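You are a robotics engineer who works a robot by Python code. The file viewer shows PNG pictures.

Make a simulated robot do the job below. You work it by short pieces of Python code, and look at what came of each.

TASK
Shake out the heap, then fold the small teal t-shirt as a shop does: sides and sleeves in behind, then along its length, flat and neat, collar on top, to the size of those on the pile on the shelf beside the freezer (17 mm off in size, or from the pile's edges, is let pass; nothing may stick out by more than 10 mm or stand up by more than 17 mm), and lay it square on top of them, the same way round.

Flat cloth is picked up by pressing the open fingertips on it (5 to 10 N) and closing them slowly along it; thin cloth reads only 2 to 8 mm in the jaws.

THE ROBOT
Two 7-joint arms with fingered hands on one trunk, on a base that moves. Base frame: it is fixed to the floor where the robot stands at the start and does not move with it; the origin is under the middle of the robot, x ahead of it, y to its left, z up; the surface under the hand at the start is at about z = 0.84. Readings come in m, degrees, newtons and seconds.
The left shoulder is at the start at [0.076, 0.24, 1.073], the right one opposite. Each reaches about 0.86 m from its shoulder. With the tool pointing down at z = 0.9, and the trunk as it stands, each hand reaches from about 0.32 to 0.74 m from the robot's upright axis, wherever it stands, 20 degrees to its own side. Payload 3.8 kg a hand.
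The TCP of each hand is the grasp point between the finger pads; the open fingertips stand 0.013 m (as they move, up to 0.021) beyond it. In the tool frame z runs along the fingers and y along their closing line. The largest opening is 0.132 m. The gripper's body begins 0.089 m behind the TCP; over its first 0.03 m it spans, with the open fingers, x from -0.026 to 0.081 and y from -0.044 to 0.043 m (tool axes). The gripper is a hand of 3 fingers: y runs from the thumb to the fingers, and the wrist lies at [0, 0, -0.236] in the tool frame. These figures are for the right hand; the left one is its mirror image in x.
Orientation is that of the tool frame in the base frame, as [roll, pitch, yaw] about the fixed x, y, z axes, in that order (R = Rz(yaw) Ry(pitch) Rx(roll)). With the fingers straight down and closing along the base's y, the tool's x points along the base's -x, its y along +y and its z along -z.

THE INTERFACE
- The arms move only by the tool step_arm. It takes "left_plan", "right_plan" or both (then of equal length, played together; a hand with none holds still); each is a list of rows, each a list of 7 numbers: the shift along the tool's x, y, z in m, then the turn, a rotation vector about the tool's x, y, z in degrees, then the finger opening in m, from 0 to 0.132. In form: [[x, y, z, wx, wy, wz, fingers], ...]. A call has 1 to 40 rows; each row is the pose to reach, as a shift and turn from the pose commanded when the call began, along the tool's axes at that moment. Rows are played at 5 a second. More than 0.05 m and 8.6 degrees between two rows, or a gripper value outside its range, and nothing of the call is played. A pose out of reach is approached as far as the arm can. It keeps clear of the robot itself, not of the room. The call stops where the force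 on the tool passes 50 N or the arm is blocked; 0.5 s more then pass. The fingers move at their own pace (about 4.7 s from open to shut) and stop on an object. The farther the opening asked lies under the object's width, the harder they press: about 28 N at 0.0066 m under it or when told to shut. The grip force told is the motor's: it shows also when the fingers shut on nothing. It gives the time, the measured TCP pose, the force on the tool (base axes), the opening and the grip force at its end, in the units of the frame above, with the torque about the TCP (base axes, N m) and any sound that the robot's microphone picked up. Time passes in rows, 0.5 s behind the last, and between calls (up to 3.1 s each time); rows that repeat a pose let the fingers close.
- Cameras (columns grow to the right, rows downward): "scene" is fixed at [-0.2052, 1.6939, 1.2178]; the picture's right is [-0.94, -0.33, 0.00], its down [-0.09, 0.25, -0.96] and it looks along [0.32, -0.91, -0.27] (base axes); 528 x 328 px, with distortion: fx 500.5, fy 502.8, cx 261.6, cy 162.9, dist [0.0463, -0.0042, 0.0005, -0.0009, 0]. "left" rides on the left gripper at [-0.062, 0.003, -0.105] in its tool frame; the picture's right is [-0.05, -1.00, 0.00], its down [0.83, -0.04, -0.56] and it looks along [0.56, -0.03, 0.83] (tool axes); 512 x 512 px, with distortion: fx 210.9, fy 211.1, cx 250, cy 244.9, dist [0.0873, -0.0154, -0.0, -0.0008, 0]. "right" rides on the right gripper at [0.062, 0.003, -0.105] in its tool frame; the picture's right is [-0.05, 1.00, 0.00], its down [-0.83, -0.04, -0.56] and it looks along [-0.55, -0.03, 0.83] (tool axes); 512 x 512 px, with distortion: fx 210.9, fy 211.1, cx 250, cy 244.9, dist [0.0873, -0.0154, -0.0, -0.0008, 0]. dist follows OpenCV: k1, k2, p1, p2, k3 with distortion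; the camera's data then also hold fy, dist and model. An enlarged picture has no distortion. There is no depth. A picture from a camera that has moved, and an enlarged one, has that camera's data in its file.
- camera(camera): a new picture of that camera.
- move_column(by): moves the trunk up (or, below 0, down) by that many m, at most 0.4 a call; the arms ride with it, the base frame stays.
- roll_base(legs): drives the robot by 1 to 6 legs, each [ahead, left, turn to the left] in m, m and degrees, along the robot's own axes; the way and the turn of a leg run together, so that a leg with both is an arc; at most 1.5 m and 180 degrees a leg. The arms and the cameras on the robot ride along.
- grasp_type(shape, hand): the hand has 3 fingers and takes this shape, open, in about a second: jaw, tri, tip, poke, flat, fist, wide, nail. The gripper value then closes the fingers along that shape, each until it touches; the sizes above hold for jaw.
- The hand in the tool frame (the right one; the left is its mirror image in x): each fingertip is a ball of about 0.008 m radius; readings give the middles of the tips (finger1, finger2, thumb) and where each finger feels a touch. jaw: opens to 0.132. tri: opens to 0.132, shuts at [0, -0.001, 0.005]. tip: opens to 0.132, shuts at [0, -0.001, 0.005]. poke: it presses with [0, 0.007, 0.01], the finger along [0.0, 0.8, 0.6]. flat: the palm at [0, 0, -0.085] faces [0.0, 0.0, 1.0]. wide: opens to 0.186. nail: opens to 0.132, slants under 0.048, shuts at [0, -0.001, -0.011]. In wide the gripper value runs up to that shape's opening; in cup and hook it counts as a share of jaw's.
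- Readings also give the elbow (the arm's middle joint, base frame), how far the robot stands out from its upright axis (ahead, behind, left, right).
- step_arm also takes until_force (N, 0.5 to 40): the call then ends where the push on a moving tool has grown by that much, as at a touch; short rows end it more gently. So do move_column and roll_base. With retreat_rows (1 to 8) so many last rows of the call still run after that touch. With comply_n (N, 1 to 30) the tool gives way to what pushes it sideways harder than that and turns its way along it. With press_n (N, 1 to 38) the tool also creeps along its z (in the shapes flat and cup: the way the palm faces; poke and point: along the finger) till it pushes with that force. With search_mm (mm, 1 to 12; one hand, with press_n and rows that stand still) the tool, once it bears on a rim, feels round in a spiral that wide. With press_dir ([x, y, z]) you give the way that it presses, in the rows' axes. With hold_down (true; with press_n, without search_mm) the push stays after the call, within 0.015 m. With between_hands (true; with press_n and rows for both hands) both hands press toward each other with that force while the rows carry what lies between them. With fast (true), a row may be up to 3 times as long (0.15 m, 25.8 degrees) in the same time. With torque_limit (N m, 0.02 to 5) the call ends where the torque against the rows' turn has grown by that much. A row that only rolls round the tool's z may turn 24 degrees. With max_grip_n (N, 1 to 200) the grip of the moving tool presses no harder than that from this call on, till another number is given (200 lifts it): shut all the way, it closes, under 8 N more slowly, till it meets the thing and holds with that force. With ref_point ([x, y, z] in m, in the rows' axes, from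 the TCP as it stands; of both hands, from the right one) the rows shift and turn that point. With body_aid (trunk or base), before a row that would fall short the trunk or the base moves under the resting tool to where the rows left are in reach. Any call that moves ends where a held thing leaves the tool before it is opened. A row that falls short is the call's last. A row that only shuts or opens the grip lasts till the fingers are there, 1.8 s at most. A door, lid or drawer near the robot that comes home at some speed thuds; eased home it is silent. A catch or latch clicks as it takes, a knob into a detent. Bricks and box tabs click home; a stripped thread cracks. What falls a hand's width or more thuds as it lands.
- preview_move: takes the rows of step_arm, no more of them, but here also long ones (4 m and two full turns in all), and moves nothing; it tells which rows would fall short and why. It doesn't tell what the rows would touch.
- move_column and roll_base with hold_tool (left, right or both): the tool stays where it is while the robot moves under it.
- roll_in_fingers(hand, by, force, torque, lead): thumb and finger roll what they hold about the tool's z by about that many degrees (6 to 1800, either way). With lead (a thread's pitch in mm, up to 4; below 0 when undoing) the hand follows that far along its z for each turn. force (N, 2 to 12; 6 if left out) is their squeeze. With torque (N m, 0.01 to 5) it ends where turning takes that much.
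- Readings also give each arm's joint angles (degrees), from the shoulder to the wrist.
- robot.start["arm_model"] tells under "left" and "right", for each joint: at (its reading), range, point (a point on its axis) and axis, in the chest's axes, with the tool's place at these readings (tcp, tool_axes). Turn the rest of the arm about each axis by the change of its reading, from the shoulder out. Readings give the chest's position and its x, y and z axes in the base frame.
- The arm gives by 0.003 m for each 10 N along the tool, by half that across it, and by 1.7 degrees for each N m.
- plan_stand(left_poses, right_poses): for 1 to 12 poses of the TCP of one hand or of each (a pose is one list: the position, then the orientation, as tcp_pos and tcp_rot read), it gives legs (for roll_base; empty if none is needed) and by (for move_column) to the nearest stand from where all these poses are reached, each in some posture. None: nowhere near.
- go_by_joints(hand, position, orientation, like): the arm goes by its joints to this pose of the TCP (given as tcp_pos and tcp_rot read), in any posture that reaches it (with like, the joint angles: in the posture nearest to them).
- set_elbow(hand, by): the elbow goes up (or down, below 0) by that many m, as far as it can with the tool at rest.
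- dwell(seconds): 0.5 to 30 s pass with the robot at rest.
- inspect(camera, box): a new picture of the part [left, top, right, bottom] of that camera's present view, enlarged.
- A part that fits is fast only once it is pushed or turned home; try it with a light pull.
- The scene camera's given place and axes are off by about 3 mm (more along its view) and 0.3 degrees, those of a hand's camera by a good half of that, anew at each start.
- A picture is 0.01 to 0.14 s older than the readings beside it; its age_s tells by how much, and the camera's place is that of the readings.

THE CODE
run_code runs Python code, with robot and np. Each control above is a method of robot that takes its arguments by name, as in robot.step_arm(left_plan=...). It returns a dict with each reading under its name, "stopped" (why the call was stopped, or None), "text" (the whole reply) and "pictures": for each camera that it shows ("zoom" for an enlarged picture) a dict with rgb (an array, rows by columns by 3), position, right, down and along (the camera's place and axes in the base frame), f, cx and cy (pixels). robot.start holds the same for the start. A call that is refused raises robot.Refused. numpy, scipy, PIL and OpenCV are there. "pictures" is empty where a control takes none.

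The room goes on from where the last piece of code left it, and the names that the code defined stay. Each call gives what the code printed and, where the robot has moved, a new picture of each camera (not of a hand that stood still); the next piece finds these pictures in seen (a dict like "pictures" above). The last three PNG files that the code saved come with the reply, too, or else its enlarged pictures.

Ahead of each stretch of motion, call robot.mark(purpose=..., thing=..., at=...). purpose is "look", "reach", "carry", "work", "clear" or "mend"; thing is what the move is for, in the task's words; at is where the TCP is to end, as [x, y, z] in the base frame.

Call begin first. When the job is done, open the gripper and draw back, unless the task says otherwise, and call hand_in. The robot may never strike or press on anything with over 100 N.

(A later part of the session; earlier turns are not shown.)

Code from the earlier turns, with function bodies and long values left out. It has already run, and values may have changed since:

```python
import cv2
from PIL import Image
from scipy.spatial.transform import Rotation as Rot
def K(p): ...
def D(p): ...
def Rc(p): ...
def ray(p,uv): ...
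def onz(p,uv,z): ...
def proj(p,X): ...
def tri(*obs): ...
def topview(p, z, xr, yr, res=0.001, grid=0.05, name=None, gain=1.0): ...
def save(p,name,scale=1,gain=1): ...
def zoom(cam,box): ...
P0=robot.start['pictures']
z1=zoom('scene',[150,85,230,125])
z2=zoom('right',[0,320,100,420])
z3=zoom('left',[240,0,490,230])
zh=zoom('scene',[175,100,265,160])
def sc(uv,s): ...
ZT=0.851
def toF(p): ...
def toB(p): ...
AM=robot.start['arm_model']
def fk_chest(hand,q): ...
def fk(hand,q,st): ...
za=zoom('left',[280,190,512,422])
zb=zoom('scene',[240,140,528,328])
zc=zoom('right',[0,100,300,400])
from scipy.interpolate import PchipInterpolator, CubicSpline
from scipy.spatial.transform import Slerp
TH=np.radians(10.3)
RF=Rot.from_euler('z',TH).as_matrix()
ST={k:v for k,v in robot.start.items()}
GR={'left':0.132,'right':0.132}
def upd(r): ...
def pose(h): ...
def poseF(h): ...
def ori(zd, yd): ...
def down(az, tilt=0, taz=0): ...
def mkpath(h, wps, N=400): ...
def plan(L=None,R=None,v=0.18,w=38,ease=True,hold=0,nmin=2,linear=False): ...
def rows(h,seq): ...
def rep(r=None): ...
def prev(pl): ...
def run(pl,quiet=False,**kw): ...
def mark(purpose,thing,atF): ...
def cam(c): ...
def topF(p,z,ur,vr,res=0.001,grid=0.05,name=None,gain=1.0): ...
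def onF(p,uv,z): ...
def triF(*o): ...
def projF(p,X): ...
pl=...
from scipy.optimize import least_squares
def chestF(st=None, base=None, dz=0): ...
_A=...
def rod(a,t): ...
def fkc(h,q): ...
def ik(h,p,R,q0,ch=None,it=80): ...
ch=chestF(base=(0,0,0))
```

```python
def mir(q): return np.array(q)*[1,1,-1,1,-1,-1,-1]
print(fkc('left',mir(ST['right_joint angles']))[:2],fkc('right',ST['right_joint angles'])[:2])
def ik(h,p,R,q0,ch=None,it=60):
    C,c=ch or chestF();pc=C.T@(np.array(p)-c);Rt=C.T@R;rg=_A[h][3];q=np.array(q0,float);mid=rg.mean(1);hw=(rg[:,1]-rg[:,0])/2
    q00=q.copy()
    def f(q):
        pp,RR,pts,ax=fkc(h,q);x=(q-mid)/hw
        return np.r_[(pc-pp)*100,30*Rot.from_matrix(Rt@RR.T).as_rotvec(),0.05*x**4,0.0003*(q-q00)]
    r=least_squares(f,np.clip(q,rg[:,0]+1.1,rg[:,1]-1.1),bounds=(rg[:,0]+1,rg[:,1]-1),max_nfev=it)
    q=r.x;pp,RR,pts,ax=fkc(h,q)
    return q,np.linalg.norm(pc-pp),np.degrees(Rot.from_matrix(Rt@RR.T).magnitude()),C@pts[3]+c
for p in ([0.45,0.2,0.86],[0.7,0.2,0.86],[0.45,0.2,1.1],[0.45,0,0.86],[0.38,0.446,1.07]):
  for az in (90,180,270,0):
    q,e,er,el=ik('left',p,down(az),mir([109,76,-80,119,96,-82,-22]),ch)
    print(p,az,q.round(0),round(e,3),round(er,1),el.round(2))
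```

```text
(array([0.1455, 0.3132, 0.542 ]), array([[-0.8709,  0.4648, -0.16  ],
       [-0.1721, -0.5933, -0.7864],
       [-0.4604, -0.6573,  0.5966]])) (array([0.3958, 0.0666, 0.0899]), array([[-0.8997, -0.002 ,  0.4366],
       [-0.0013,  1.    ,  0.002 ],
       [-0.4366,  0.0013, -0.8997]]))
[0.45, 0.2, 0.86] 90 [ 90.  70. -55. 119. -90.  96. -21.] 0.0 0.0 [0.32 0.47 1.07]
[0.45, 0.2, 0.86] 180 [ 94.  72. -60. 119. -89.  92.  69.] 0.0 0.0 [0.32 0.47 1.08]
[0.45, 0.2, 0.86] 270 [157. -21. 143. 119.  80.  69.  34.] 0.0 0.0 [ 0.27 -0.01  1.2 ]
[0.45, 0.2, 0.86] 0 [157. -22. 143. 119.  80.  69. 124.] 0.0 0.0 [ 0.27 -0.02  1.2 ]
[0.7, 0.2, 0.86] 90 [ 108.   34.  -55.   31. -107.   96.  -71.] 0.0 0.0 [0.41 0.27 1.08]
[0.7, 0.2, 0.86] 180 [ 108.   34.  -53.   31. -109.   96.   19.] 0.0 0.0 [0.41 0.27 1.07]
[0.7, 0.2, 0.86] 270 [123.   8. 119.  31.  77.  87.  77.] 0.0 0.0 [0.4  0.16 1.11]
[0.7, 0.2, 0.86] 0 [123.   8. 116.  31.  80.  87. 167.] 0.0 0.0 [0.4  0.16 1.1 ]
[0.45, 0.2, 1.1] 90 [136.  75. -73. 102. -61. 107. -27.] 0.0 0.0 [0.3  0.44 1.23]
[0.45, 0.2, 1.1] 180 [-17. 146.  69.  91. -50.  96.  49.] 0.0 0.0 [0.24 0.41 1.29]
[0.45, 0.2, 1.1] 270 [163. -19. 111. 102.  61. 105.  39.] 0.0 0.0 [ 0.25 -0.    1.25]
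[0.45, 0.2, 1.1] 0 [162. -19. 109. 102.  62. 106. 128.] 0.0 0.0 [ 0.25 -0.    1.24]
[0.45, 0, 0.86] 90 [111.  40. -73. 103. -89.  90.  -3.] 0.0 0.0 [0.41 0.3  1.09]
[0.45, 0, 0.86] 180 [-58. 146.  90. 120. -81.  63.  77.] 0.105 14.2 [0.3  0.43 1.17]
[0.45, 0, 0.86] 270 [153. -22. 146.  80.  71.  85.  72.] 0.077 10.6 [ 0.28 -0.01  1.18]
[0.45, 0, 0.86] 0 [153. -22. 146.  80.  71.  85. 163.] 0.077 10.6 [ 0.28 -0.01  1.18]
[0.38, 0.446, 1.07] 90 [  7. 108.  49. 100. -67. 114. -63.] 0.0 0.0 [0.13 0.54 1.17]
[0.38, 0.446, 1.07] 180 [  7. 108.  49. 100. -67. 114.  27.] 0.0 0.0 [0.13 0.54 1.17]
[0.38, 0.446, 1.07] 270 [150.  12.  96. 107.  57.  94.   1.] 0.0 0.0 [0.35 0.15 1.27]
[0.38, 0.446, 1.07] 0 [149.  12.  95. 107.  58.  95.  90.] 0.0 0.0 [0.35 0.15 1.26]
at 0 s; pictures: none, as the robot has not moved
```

```python
pl=plan(R=[(toF([0.43,-0.05,1.08]),down(72)),(toF([0.42,-0.17,1.12]),down(62))])
prev(pl)
mark('reach','heap of the teal t-shirt',toF([0.42,-0.17,1.12]))
r=run(pl)
PR1=r['pictures']['right']
```

```text
10 rows: every row is in reach
right fingertips at the last pose, as now bent (base frame): [[0.431, -0.096, 1.115], [0.454, -0.103, 1.115], [0.397, -0.241, 1.116]]
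left F [0.4513 0.3717 1.0734] z [-0.  0. -1.] y [0.18 0.98 0.  ] w 0.1317 ff 0.2 f [0.1, -0.1, -0.4] q [54.7, 126.0, -14.0, 102.3, -55.0, 98.4, -72.6]
right F [ 0.3828 -0.2427  1.12  ] z [ 0.  0. -1.] y [0.47 0.88 0.  ] w 0.1317 ff 0.1 f [0.5, 0.0, 0.2] q [140.9, 72.8, -73.4, 104.2, 123.7, -107.1, -3.6]
stopped: None t 2.5
Traceback (most recent call last):
  File "code11", line 6, in <module>
    PR1=r['pictures']['right']
        ~~~~~~~~~~~~~^^^^^^^^^
KeyError: 'right'
at 2 s; pictures: scene, right
```

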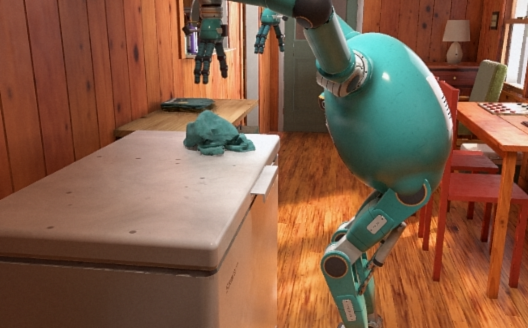

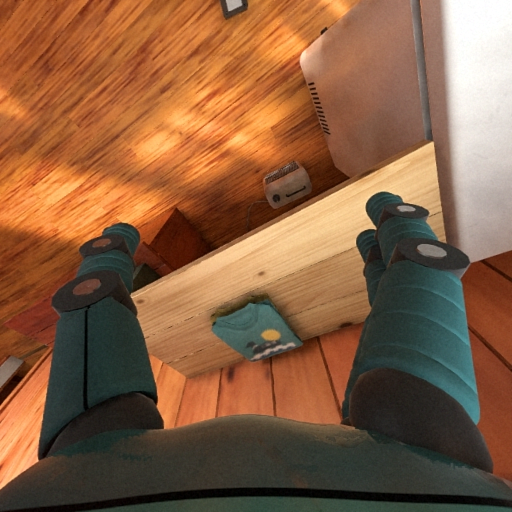

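```python
PR1=seen['right']
zp=zoom('right',[203,275,311,383]); save(zp,'a.png',2)
topF(zp,0.877,(0.62,0.96),(-0.65,-0.3),res=0.0004,grid=0.02,name='b.png')
```

```text
at 2 s; pictures: a.png, b.png
```

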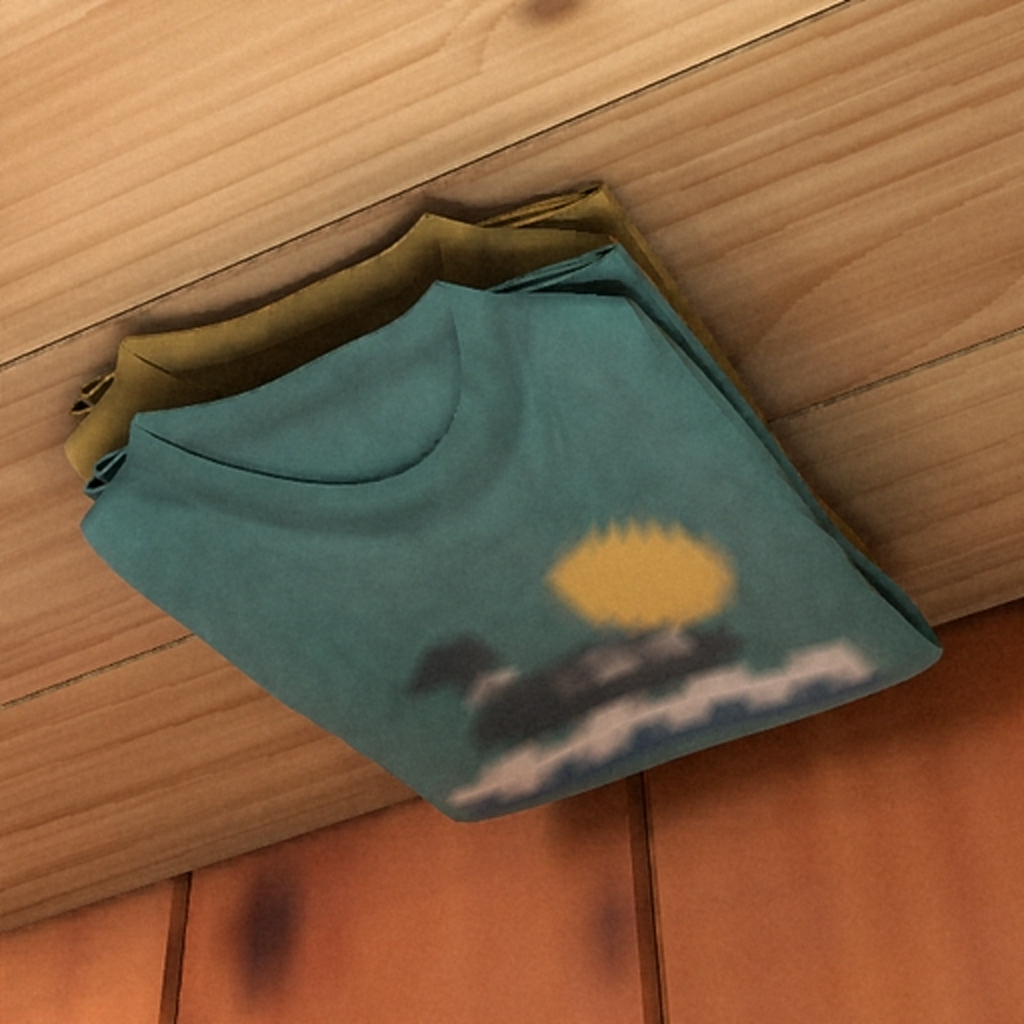

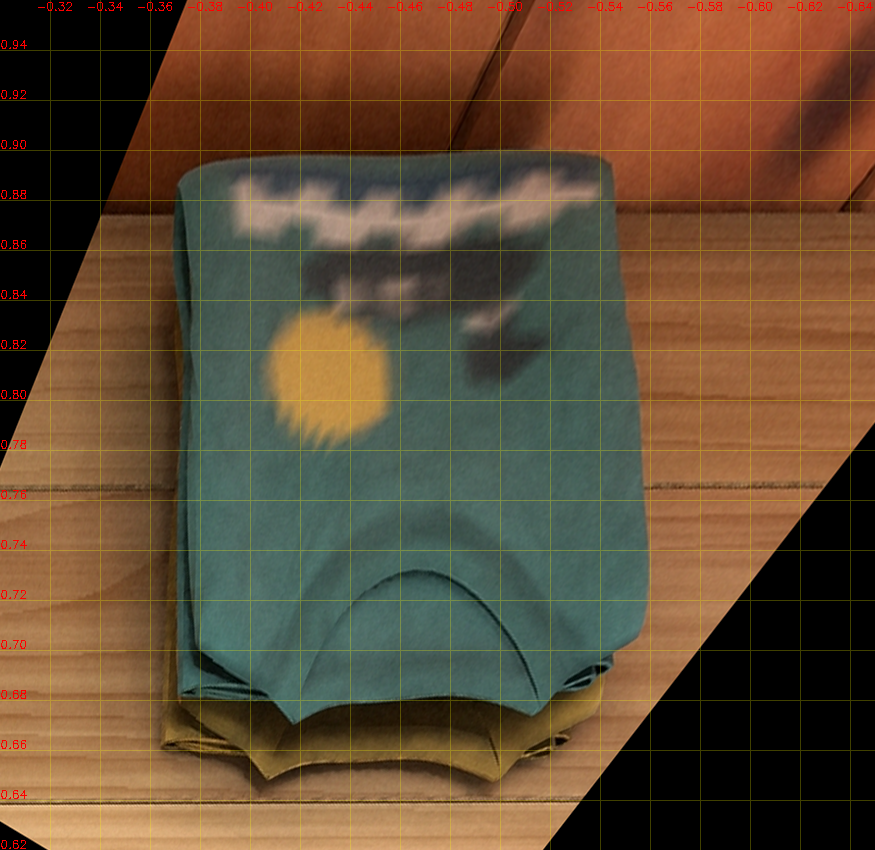

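```python
print('collar R',triF((z1,sc((860,286),2)),(z2,sc((64,360),1.5)),(zp,sc((134,414),2))))
print('collar L',triF((z1,sc((796,330),2)),(zp,sc((437,281),2))))
print('hem L',triF((z1,sc((712,370),2)),(zp,sc((615,245),2))))
print('shoulder L',triF((z1,sc((690,333),2)),(zp,sc((630,296),2))))
print('fold L',triF((z1,sc((133,318),2)),(zp,sc((942,652),2))))
print('sun',triF((z1,sc((425,298),2)),(zp,sc((642,576),2))))
print('duck head',triF((z1,sc((465,262),2)),(zp,sc((455,665),2))))
print('brown collar R',triF((z1,sc((884,346),2)),(z2,sc((108,259),1.5)),(zp,sc((125,338),2))))
print('brown collar L',triF((z1,sc((808,392),2)),(zp,sc((428,213),2))))
print('shelf corner',triF((P0['right'],(275,230)),(PR1,(433,141))))
```

```text
collar R (array([ 0.6781, -0.5163,  0.8733]), [0.0014, 0.0019, 0.0007])
collar L (array([ 0.6743, -0.4194,  0.873 ]), [0.0005, 0.0005])
hem L (array([ 0.6918, -0.3769,  0.8665]), [0.001, 0.001])
shoulder L (array([ 0.6987, -0.3771,  0.8782]), [0.0008, 0.0008])
fold L (array([ 0.8857, -0.371 ,  0.8787]), [0.0002, 0.0002])
sun (array([ 0.805 , -0.4294,  0.8789]), [0.0004, 0.0004])
duck head (array([ 0.812 , -0.4958,  0.8813]), [0.0004, 0.0004])
brown collar R (array([ 0.6704, -0.5173,  0.8526]), [0.0014, 0.0016, 0.0004])
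brown collar L (array([ 0.6709, -0.4202,  0.8522]), [0.0005, 0.0005])
shelf corner (array([0.5245, 0.0026, 0.847 ]), [0.0011, 0.0011])
at 2 s; pictures: none, as the robot has not moved
```

```python
def leg_to(u,v,hF=0):
    bx,by,bh=ST['robot x, y, heading']
    d=toB([u,v,0])-[bx,by,0];dth=np.degrees(TH)+hF-bh
    b=Rot.from_euler('z',-(bh+dth/2),degrees=True).as_matrix()@d
    k=np.sinc(np.radians(dth)/2/np.pi)
    return [float(b[0]/k),float(b[1]/k),float(dth)]
lg=leg_to(0.04,0.45);print(lg)
mark('reach','heap of the teal t-shirt',[0.46,0.28,1.12])
r=upd(robot.roll_base(legs=[lg]));rep(r);print(r['text'])
```

```text
[0.0018154625031114758, 0.45420242570485936, 10.200000000000001]
left F [0.454  0.6252 1.0737] z [-0.    0.01 -1.  ] y [0.11 0.99 0.01] w 0.1317 ff 0.1 f [0.3, -0.3, 0.0] q [54.7, 126.0, -14.0, 102.3, -55.0, 98.4, -72.6]
right F [0.4321 0.008  1.1199] z [ 0.  0. -1.] y [0.4  0.92 0.  ] w 0.1317 ff 0.1 f [0.0, -0.4, 0.1] q [140.9, 72.7, -73.4, 104.2, 123.6, -107.0, -3.5]
stopped: stopped in leg 1: the robot was blocked (the scanner: something stands in the base's way); the commanded pose is now the measured one t 9.0
time_s: 9.0
left_tcp_pos: [0.3349, 0.6963, 1.0737]
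left_tcp_rot: [179.7, -0.1, -175.8]
left_contact_force: [0.3, -0.3, 0.0]
left_ft_torque: [0.05, 0.06, 0.0]
left_grip_width: 0.1317
left_finger_force: 0.1
left_shape: jaw
left_fingertips: [[-0.0115, 0.0742, 0.0046], [0.0124, 0.0734, 0.0052], [0.0002, -0.0749, 0.0039]]
left_joint angles: [54.7, 126.0, -14.0, 102.3, -55.0, 98.4, -72.6]
left_elbow: [0.0461, 0.7391, 1.2512]
right_tcp_pos: [0.4237, 0.0851, 1.1199]
right_tcp_rot: [179.9, 0.0, 166.7]
right_contact_force: [0.0, -0.4, 0.1]
right_ft_torque: [0.05, 0.01, -0.01]
right_grip_width: 0.1317
right_finger_force: 0.1
right_shape: jaw
right_fingertips: [[0.0128, 0.0742, 0.0049], [-0.0114, 0.0741, 0.0047], [-0.0008, -0.075, 0.0045]]
right_joint angles: [140.9, 72.7, -73.4, 104.2, 123.6, -107.0, -3.5]
right_elbow: [0.319, -0.1761, 1.2529]
trunk travel left (down, up): [-0.382, 0.099]
robot x, y, heading: [-0.0085, 0.2204, 4.4]
stands out: [0.47, 0.28, 0.58, 0.49]
chest position: [0.0312, 0.2255, 1.0822]
chest axes: [[0.8964, 0.068, -0.4379], [-0.0756, 0.9971, 0.0], [0.4367, 0.0331, 0.899]]
stops so far: 1
stopped in leg 1: the robot was blocked (the scanner: something stands in the base's way); the commanded pose is now the measured one
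at 9 s; pictures: scene, right, left
```

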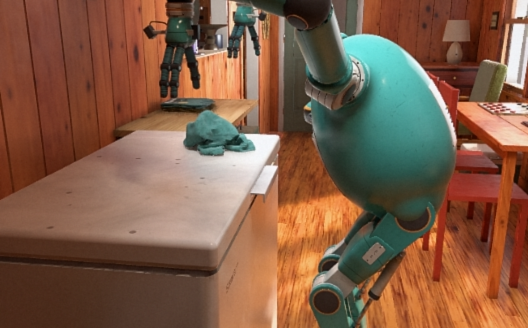

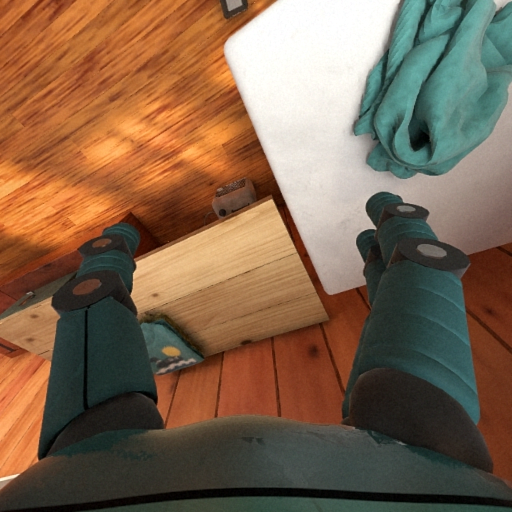

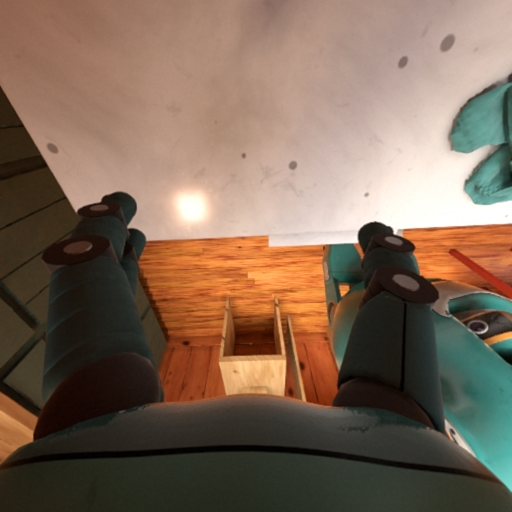

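```python
PR2=seen['right'];PL2=seen['left']
zr2=zoom('right',[330,0,512,182])
lg=leg_to(-0.015,0.45);print(lg)
mark('reach','heap of the teal t-shirt',[0.40,0.21,1.12])
r=upd(robot.roll_base(legs=[lg]));rep(r);print(ST['robot x, y, heading'],toF(ST['robot x, y, heading'][:2]+[0]))
save(zr2,'a.png',1.5)
```

```text
[-0.0579303727309613, 0.2290564744217809, 5.9]
left F [0.3655 0.9027 1.0737] z [-0.  0. -1.] y [0.01 1.   0.  ] w 0.1317 ff 0.1 f [0.2, 0.2, 0.2] q [54.7, 126.0, -14.0, 102.3, -55.0, 98.4, -72.6]
right F [0.4052 0.2866 1.12  ] z [ 0.  0. -1.] y [0.31 0.95 0.  ] w 0.1317 ff 0.1 f [-0.5, -0.1, 0.1] q [140.9, 72.7, -73.4, 104.2, 123.6, -107.0, -3.5]
stopped: None t 12.0
[-0.0982, 0.45, 9.8] [-0.0162  0.4603  0.    ]
at 12 s; pictures: scene, right, left, a.png
```

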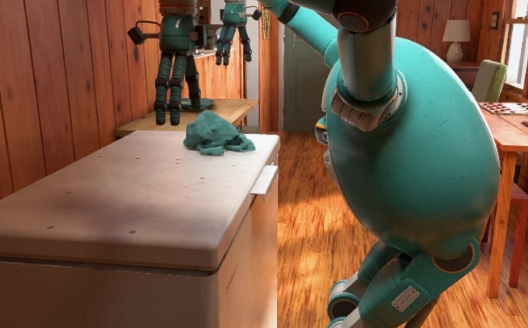

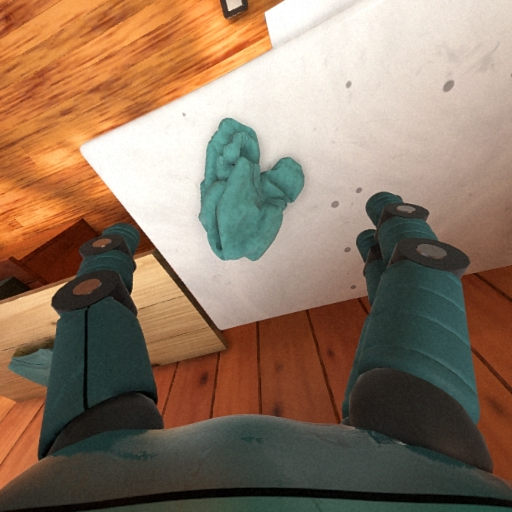

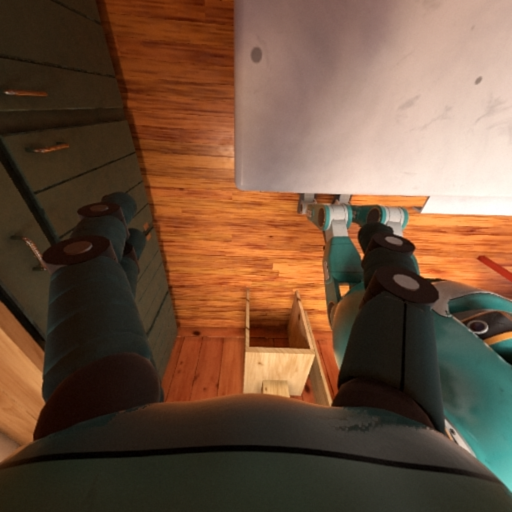

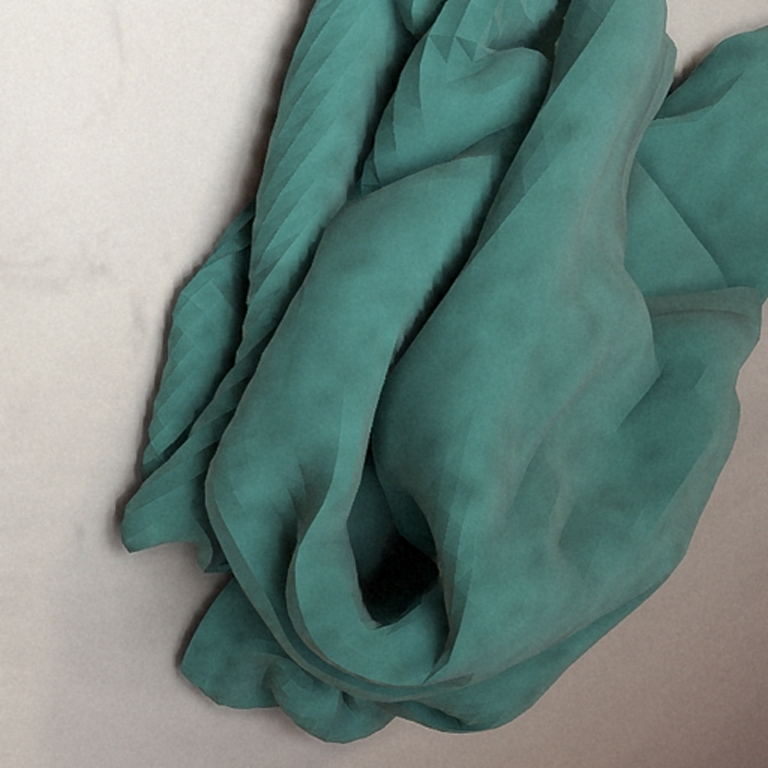

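```python
PR3=seen['right']
zr3=zoom('right',[170,110,330,270]);save(zr3,'a.png',2)
topF(PR3,ZT,(0.25,0.9),(0.0,0.8),res=0.001,name='b.png')
print(onF(PR3,[[448,86],[349,84],[335,204],[359,190]],ZT))
print(toF([[0.46845194, 0.49308931,0],[0.45005409, 0.53144321,0],[0.3295081 , 0.62617087,0]]))
```

```text
[[0.4349 0.5604 0.851 ]
 [0.3817 0.44   0.851 ]
 [0.5508 0.4005 0.851 ]
 [0.5394 0.4429 0.851 ]]
[[0.5491 0.4014 0.    ]
 [0.5378 0.4424 0.    ]
 [0.4362 0.5572 0.    ]]
at 12 s; pictures: a.png, b.png
```

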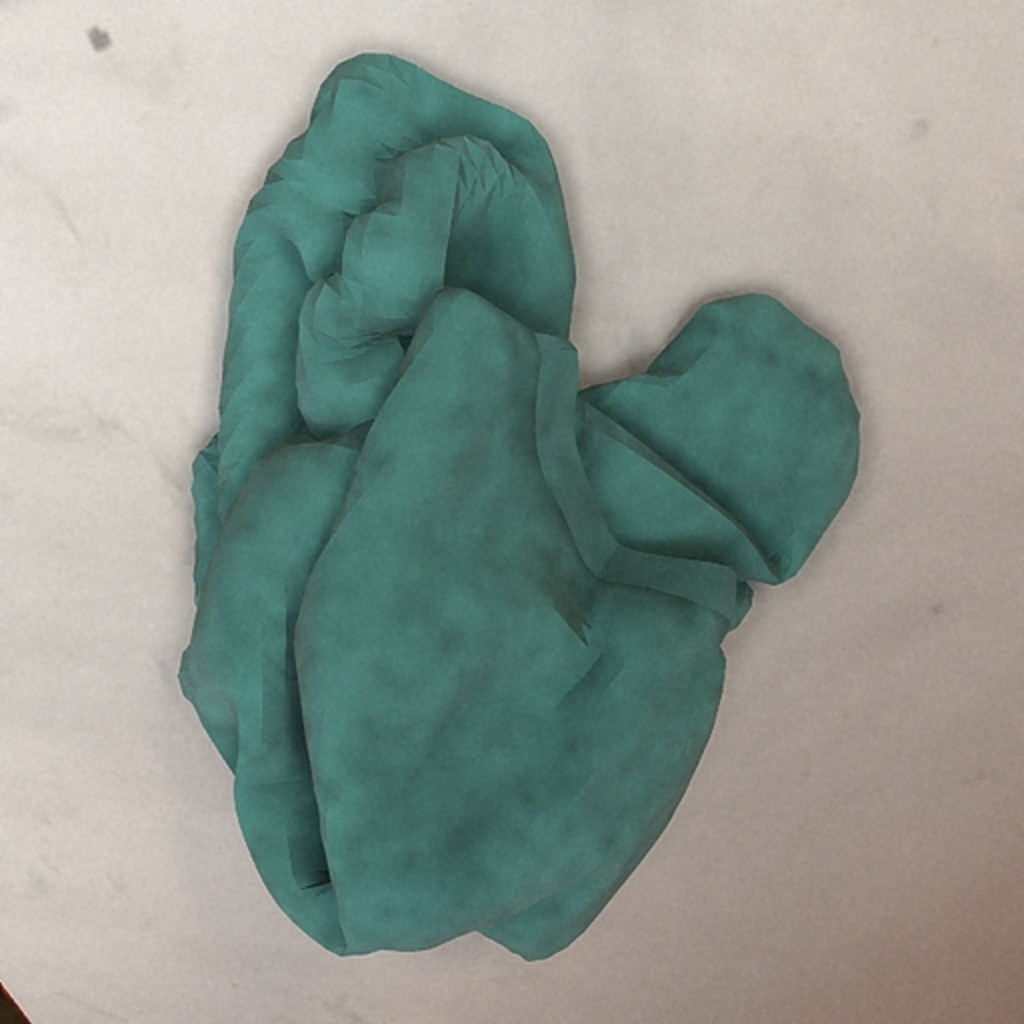

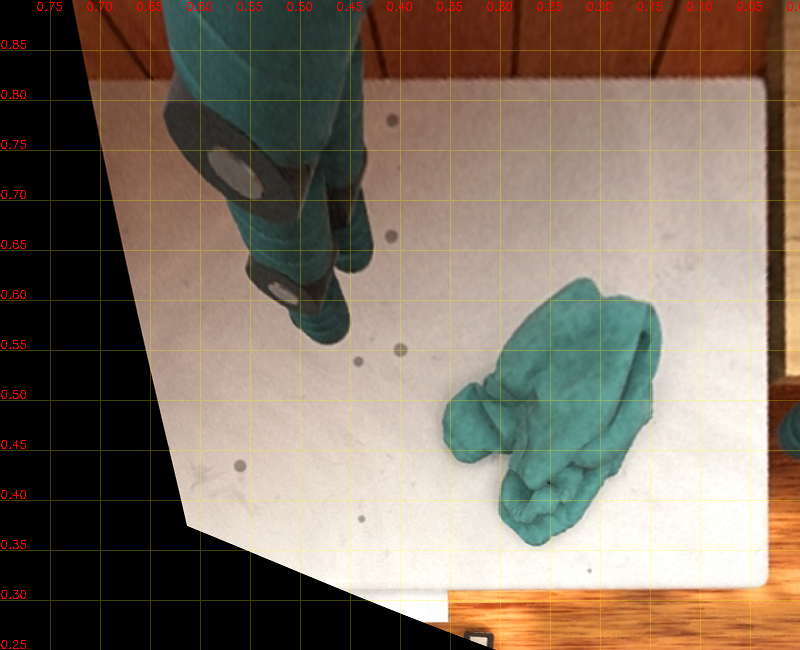

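```python
h2=lambda uv:(zh,sc(uv,2)); r2=lambda uv:(zr3,sc(uv,2)); l2=lambda uv:(z3,sc(uv,1.5))
print('band end',triF(h2((640,441)),l2((238,558)),r2((577,348))))
print('band end upper',triF(h2((665,414)),l2((222,540)),r2((538,336))))
print('band kink',triF(h2((445,441)),r2((617,546))))
print('band kink up',triF(h2((447,396)),r2((598,578))))
print('band left',triF(h2((362,449)),r2((737,570))))
print('ridge end',triF(h2((740,383)),l2((268,598)),r2((447,288))))
print('artifact',triF(h2((420,325)),r2((586,643)),l2((298,364))))
print('lump',triF(h2((772,362)),r2((320,280))))
print('lump zig',triF(h2((820,480)),r2((480,150))))
print('band2 corner',triF(h2((300,505)),r2((780,575))))
print('peak',triF(h2((380,112)),r2((345,953))),triF((zr2,sc((430,685),1.5)),r2((345,953))))
print('ridge mid',triF((zr2,sc((375,430),1.5)),r2((300,620))))
```

```text
band end (array([0.4238, 0.2936, 0.8885]), [0.0023, 0.004, 0.0034])
band end upper (array([0.4222, 0.2916, 0.89  ]), [0.0055, 0.0089, 0.0048])
band kink (array([0.4794, 0.2877, 0.8828]), [0.0002, 0.0002])
band kink up (array([0.4809, 0.2811, 0.8939]), [0.0004, 0.0004])
band left (array([0.4952, 0.3151, 0.8863]), [0.0001, 0.0001])
ridge end (array([0.4021, 0.2758, 0.8974]), [0.0025, 0.0052, 0.0038])
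artifact (array([0.4889, 0.2769, 0.9118]), [0.0006, 0.0026, 0.0029])
lump (array([0.3938, 0.2467, 0.8986]), [0.0034, 0.0034])
lump zig (array([0.3787, 0.2874, 0.8759]), [0.0025, 0.0025])
band2 corner (array([0.5082, 0.3262, 0.8725]), [0.0013, 0.0013])
peak (array([0.5227, 0.1968, 0.9579]), [0.0026, 0.0026]) (array([0.5309, 0.1937, 0.951 ]), [0.0004, 0.0004])
ridge mid (array([0.4674, 0.2082, 0.906 ]), [0.0066, 0.0066])
at 12 s; pictures: none, as the robot has not moved
```

```python
g=np.array([0.457,0.283,0.889])
pl=plan(R=[(g+[0,0,0.07],down(72),0.055),(g,down(72),0.05)],v=0.09)
prev(pl)
mark('reach','hemmed edge on top of the heap',g)
r=run(pl,until_force=None) if False else run(pl)
pa=cam('right');ps=zoom('scene',[170,80,280,160])
save(pa,'a.png',1.5);save(ps,'b.png',1.5)
```

```text
16 rows: every row is in reach
right fingertips at the last pose, as now bent (base frame): [[0.397, 0.435, 0.884], [0.421, 0.431, 0.884], [0.389, 0.285, 0.885]]
left F [0.3655 0.9025 1.0738] z [-0.    0.01 -1.  ] y [0.01 1.   0.01] w 0.1317 ff 0.0 f [0.2, 0.2, 0.2] q [54.8, 126.1, -14.0, 102.2, -54.9, 98.5, -72.6]
right F [0.4573 0.283  0.8892] z [ 0.  0. -1.] y [0.31 0.95 0.  ] w 0.0514 ff 0.2 f [0.0, -0.4, 1.3] q [117.9, 70.6, -84.4, 112.9, 100.6, -82.3, -5.0]
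stopped: None t 15.8
at 16 s; pictures: scene, right, a.png, b.png
```

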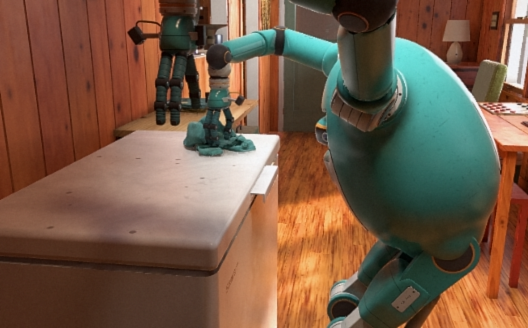

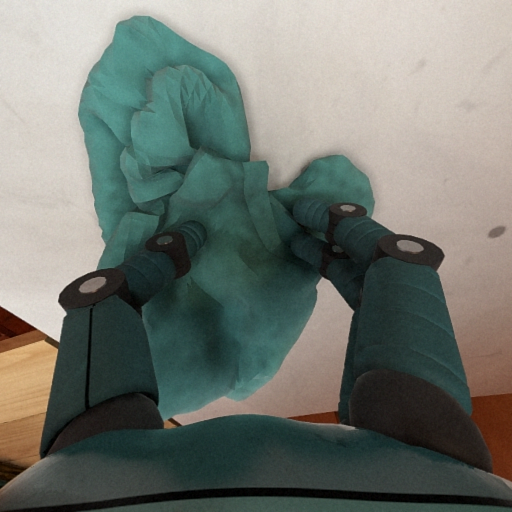

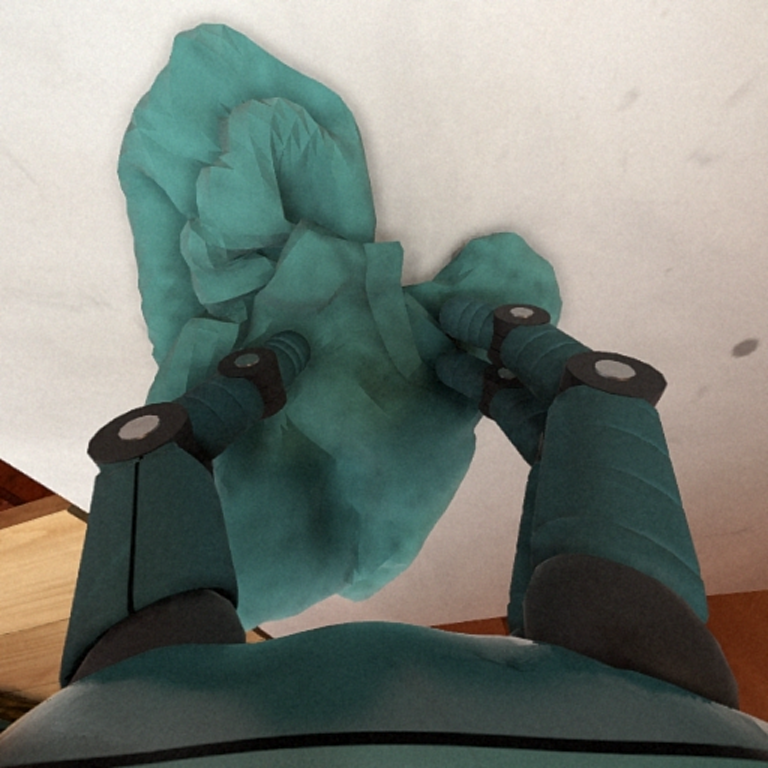

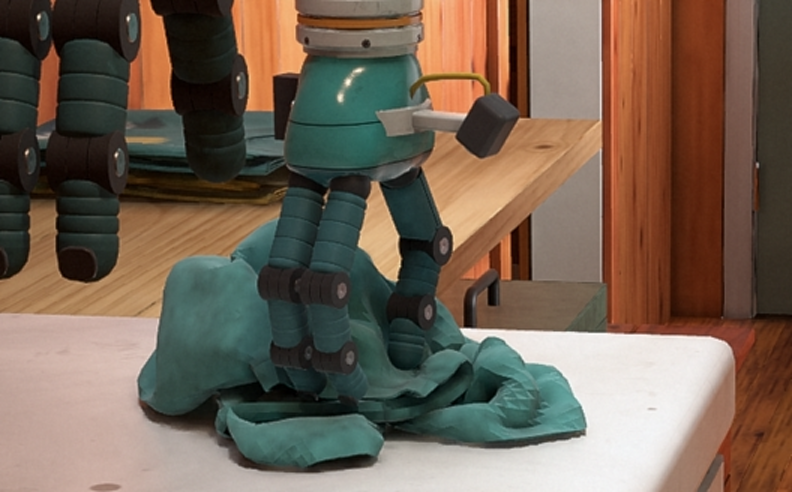

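```python
g2=np.array([0.457,0.283,0.880])
pl=plan(R=[(g2,down(72),0.04),(g2,down(72),0.0)],v=0.02,hold=7)
mark('reach','hemmed edge on top of the heap',g2)
r=run(pl);print(r['text'])
pa=cam('right');ps=zoom('scene',[170,80,280,160])
save(pa,'a.png',1.5);save(ps,'b.png',1.5)
```

```text
left F [0.3655 0.9025 1.0738] z [-0.    0.01 -1.  ] y [0.01 1.   0.01] w 0.1317 ff 0.1 f [0.1, 0.1, 0.2] q [54.8, 126.1, -14.0, 102.2, -54.9, 98.5, -72.6]
right F [0.4565 0.2829 0.8799] z [ 0.  0. -1.] y [0.31 0.95 0.  ] w 0.0 ff 28.2 f [-0.4, -0.1, 0.4] q [116.9, 70.4, -84.7, 113.3, 99.6, -81.4, -4.6]
stopped: None t 21.6
time_s: 21.6
left_tcp_pos: [0.1982, 0.9533, 1.0738]
left_tcp_rot: [179.7, -0.1, -170.1]
left_contact_force: [0.1, 0.1, 0.2]
left_mean force: [0.1, 0.19, 0.17]
left_ft_torque: [-0.02, 0.02, 0.0]
left_grip_width: 0.1317
left_finger_force: 0.1
left_shape: jaw
left_fingertips: [[-0.0115, 0.0742, 0.0046], [0.0124, 0.0734, 0.0052], [0.0002, -0.0749, 0.0039]]
left_joint angles: [54.8, 126.1, -14.0, 102.2, -54.9, 98.5, -72.6]
left_elbow: [-0.094, 0.966, 1.2509]
right_tcp_pos: [0.3986, 0.36, 0.8799]
right_tcp_rot: [179.9, 0.0, 172.3]
right_contact_force: [-0.4, -0.1, 0.4]
right_mean force: [-0.11, -0.08, 0.41]
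right_ft_torque: [0.08, -0.03, 0.01]
right_grip_width: 0.0
right_finger_force: 28.2
right_shape: jaw
right_fingertips: [[0.0119, 0.0029, 0.0063], [-0.0119, 0.005, 0.0062], [-0.0004, -0.0119, 0.0056]]
right_joint angles: [116.9, 70.4, -84.7, 113.3, 99.6, -81.4, -4.6]
right_elbow: [0.307, 0.078, 1.156]
right joints allow a turn about the tool's z of: [180.0, -160.0]
trunk travel left (down, up): [-0.382, 0.099]
robot x, y, heading: [-0.0983, 0.4501, 9.8]
stands out: [0.52, 0.28, 0.58, 0.5]
chest position: [-0.0569, 0.4548, 1.0812]
chest axes: [[0.8847, 0.1566, -0.4391], [-0.1744, 0.9847, 0.0], [0.4324, 0.0766, 0.8984]]
stops so far: 1
at 22 s; pictures: scene, right, a.png, b.png
```

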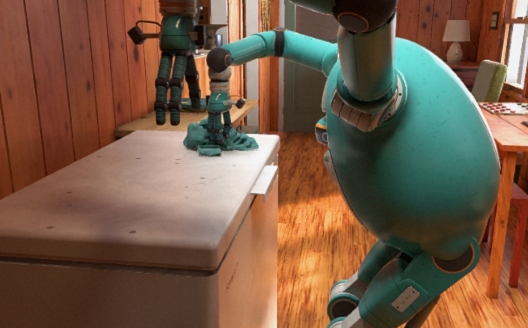

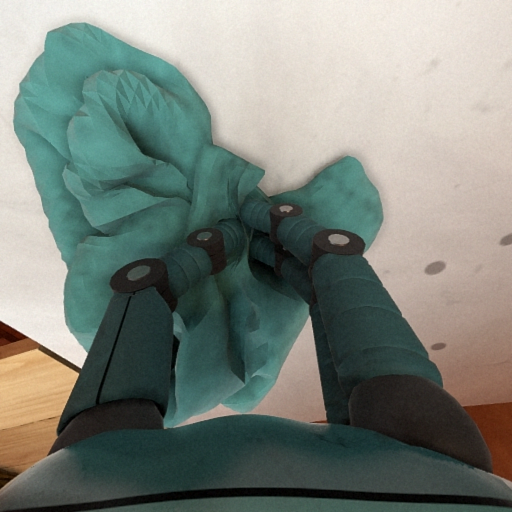

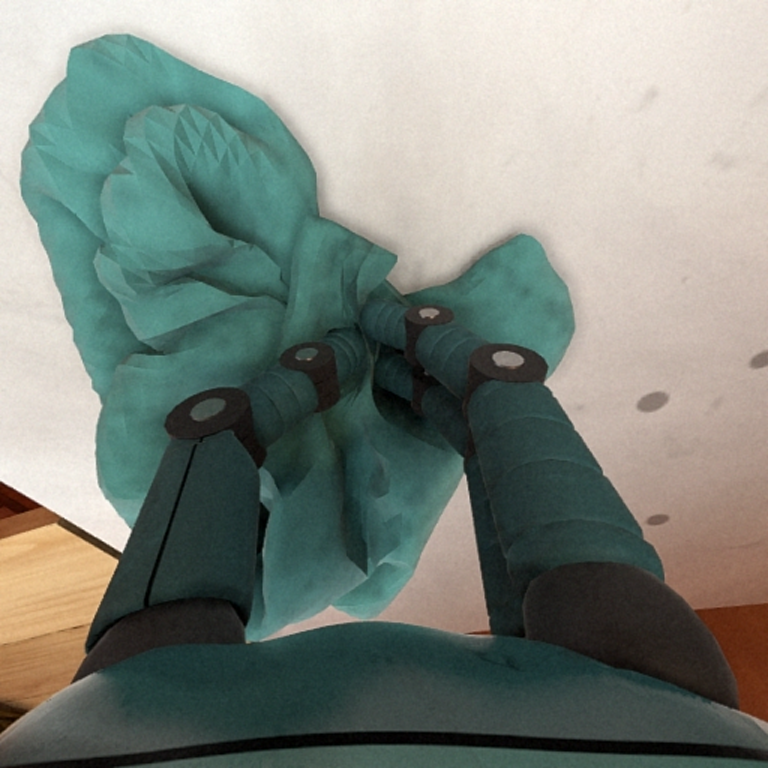

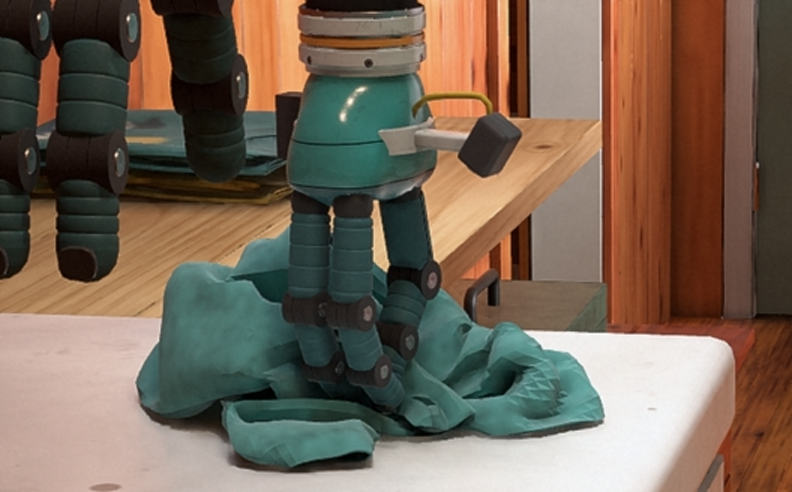

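```python
plR=[([0.46,0.29,1.02],down(74)),([0.49,0.35,1.24],down(85,40,5)),([0.52,0.42,1.43],down(100,85,15))]
plL=[([0.37,0.88,1.09],down(90,15,-80)),([0.40,0.83,1.12],down(100,50,-70)),([0.43,0.77,1.15],ori([0.45,-0.88,-0.12],[0,0,-1]))]
pl=plan(L=plL,R=plR,v=0.2)
prev(pl)
pl=plan(R=[([0.46,0.287,0.99],down(73))],v=0.12)
mark('work','shake out the heap: lift the t-shirt',[0.46,0.287,0.99])
r=run(pl)
ps=zoom('scene',[160,60,290,160]);save(ps,'b.png',1.5)
```

```text
18 rows: every row is in reach
left fingertips at the last pose, as now bent (base frame): [[0.293, 0.845, 1.076], [0.273, 0.83, 1.076], [0.293, 0.824, 1.224]]
right fingertips at the last pose, as now bent (base frame): [[0.44, 0.512, 1.417], [0.441, 0.513, 1.441], [0.446, 0.498, 1.428]]
left F [0.3653 0.9023 1.074 ] z [-0.    0.01 -1.  ] y [0.01 1.   0.01] w 0.1317 ff 0.1 f [0.1, -0.1, 0.2] q [54.8, 126.1, -14.0, 102.2, -54.9, 98.5, -72.6]
right F [0.4597 0.2866 0.9904] z [-0. -0. -1.] y [ 0.29  0.96 -0.  ] w 0.0 ff 28.5 f [-0.1, -0.5, 0.0] q [127.3, 70.8, -79.4, 107.1, 110.4, -93.3, -8.3]
stopped: None t 23.4
at 24 s; pictures: scene, right, b.png
```

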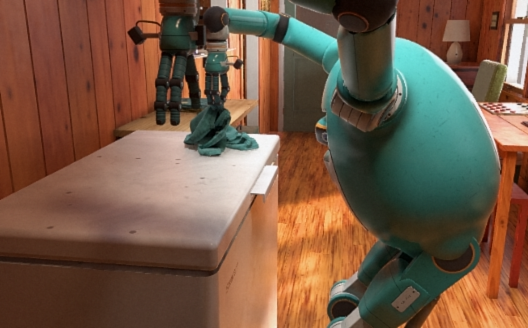

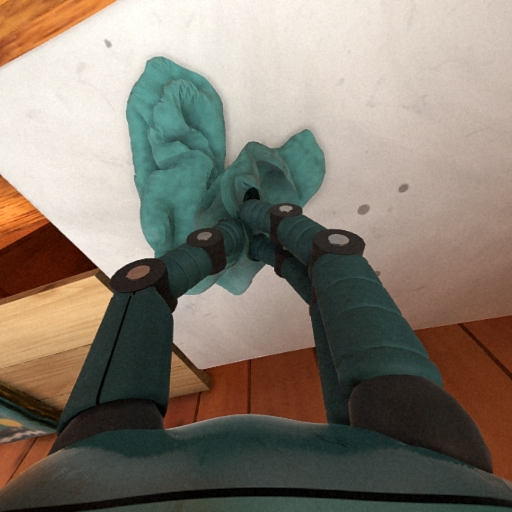

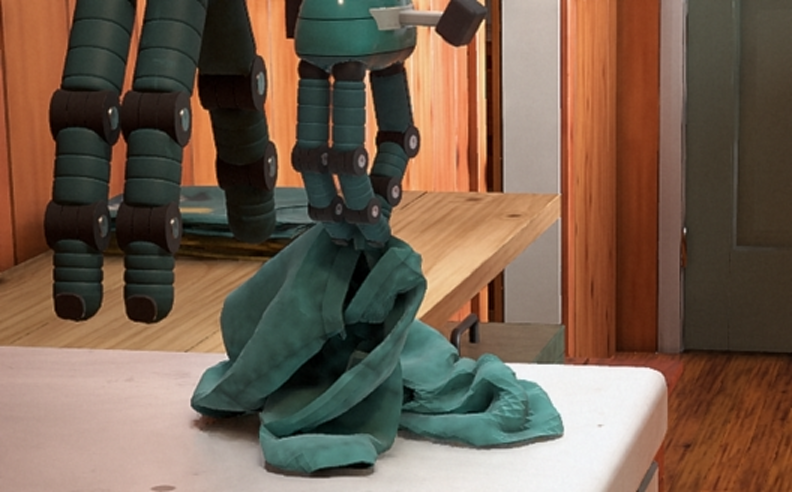

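```python
plR=[([0.49,0.35,1.22],down(85,35,5)),([0.52,0.42,1.41],down(100,80,15))]
plL=[([0.355,0.82,1.11],down(105,40,-55)),([0.34,0.72,1.15],ori([0.7,-0.7,-0.12],[0,0,-1]))]
pl=plan(L=plL,R=plR,v=0.18)
prev(pl)
mark('work','shake out the heap: lift the t-shirt',[0.52,0.42,1.41])
r=run(pl)
ps=zoom('scene',[110,0,330,200]);save(ps,'b.png',2)
```

```text
16 rows: left hand would fall short: row 13, 14, 15, 16 (row 13: joint 2 at its end (1 is at the shoulder); short by 0.011 m and 5.0 degrees; another posture of the arm reaches the last pose; with body_aid the robot looks for a place from which the rows are in reach)
left fingertips at the last pose, as now bent (base frame): [[0.21, 0.781, 1.076], [0.196, 0.762, 1.076], [0.217, 0.762, 1.224]]
right fingertips at the last pose, as now bent (base frame): [[0.438, 0.512, 1.397], [0.441, 0.513, 1.421], [0.445, 0.498, 1.408]]
left F [0.3467 0.7609 1.1335] z [ 0.58 -0.71 -0.39] y [-0.14  0.39 -0.91] w 0.1317 ff 0.0 f [-2.0, -0.4, 1.4] q [139.3, 146.7, -87.1, 132.6, -33.4, 55.4, -44.7]
right F [0.5103 0.3994 1.3588] z [ 0.9   0.2  -0.39] y [-0.17  0.98  0.11] w 0.0 ff 28.4 f [-0.1, -0.6, -0.8] q [153.5, 62.4, -63.6, 101.8, 75.1, -88.5, -20.1]
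stopped: None t 27.1
at 27 s; pictures: scene, right, left, b.png
```

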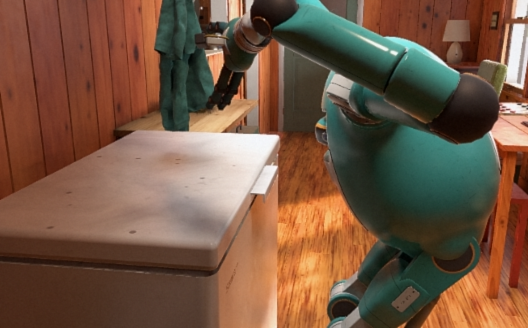

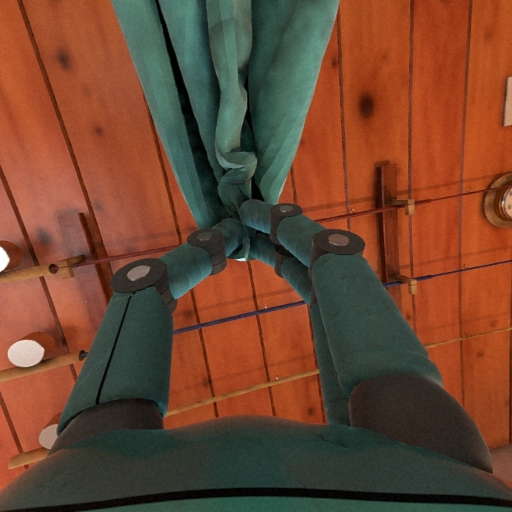

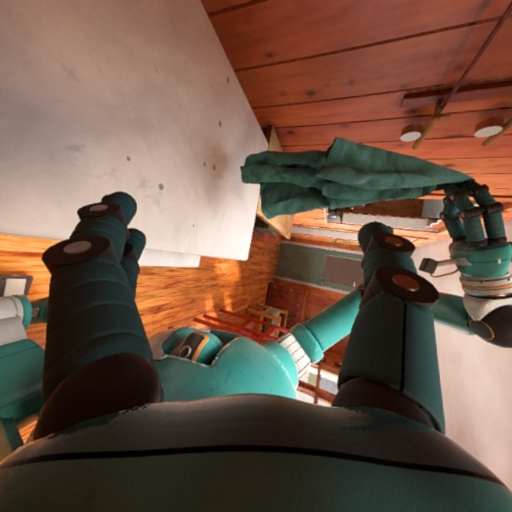

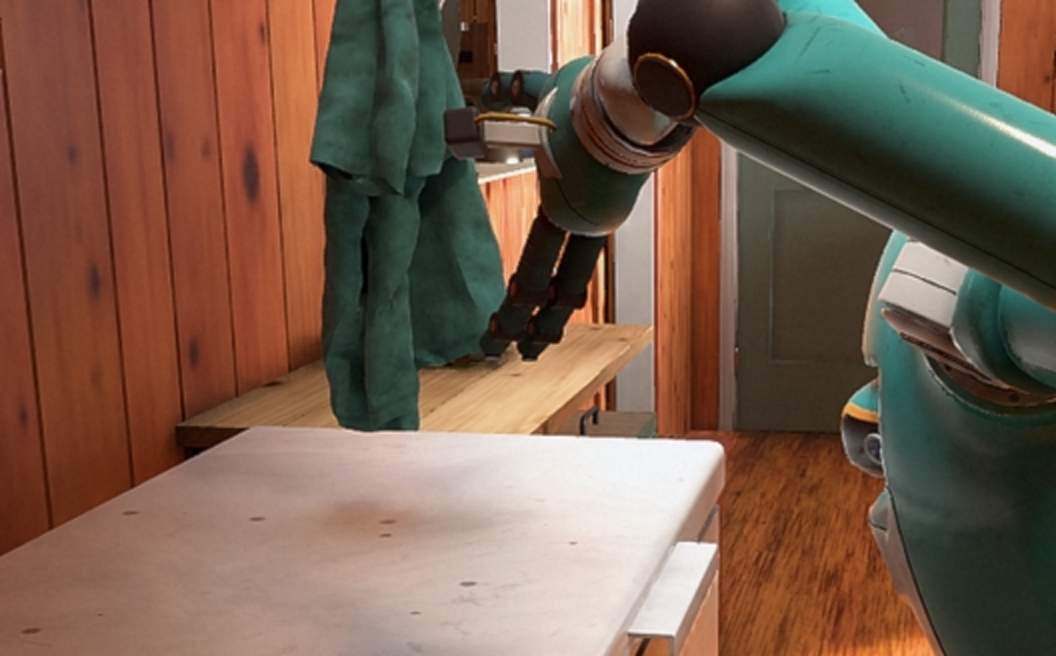

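```python
PL4=seen['left'];PS4=seen['scene']
zl4=zoom('left',[235,70,485,320]);Image.fromarray(cv2.resize(np.rot90(zl4['rgb']),None,fx=2,fy=2,interpolation=cv2.INTER_CUBIC)).point(lambda x:min(255,int(x*1.4))).save('a.png')
zs4=zoom('scene',[110,0,270,140]);save(zs4,'b.png',2,gain=1.5)
print(zs4['rgb'].shape)
zr4=zoom('right',[100,0,370,270]);save(zr4,'c.png',1.5,gain=1.2)
```

```text
(328, 528, 3)
at 30 s; pictures: a.png, b.png, c.png
```

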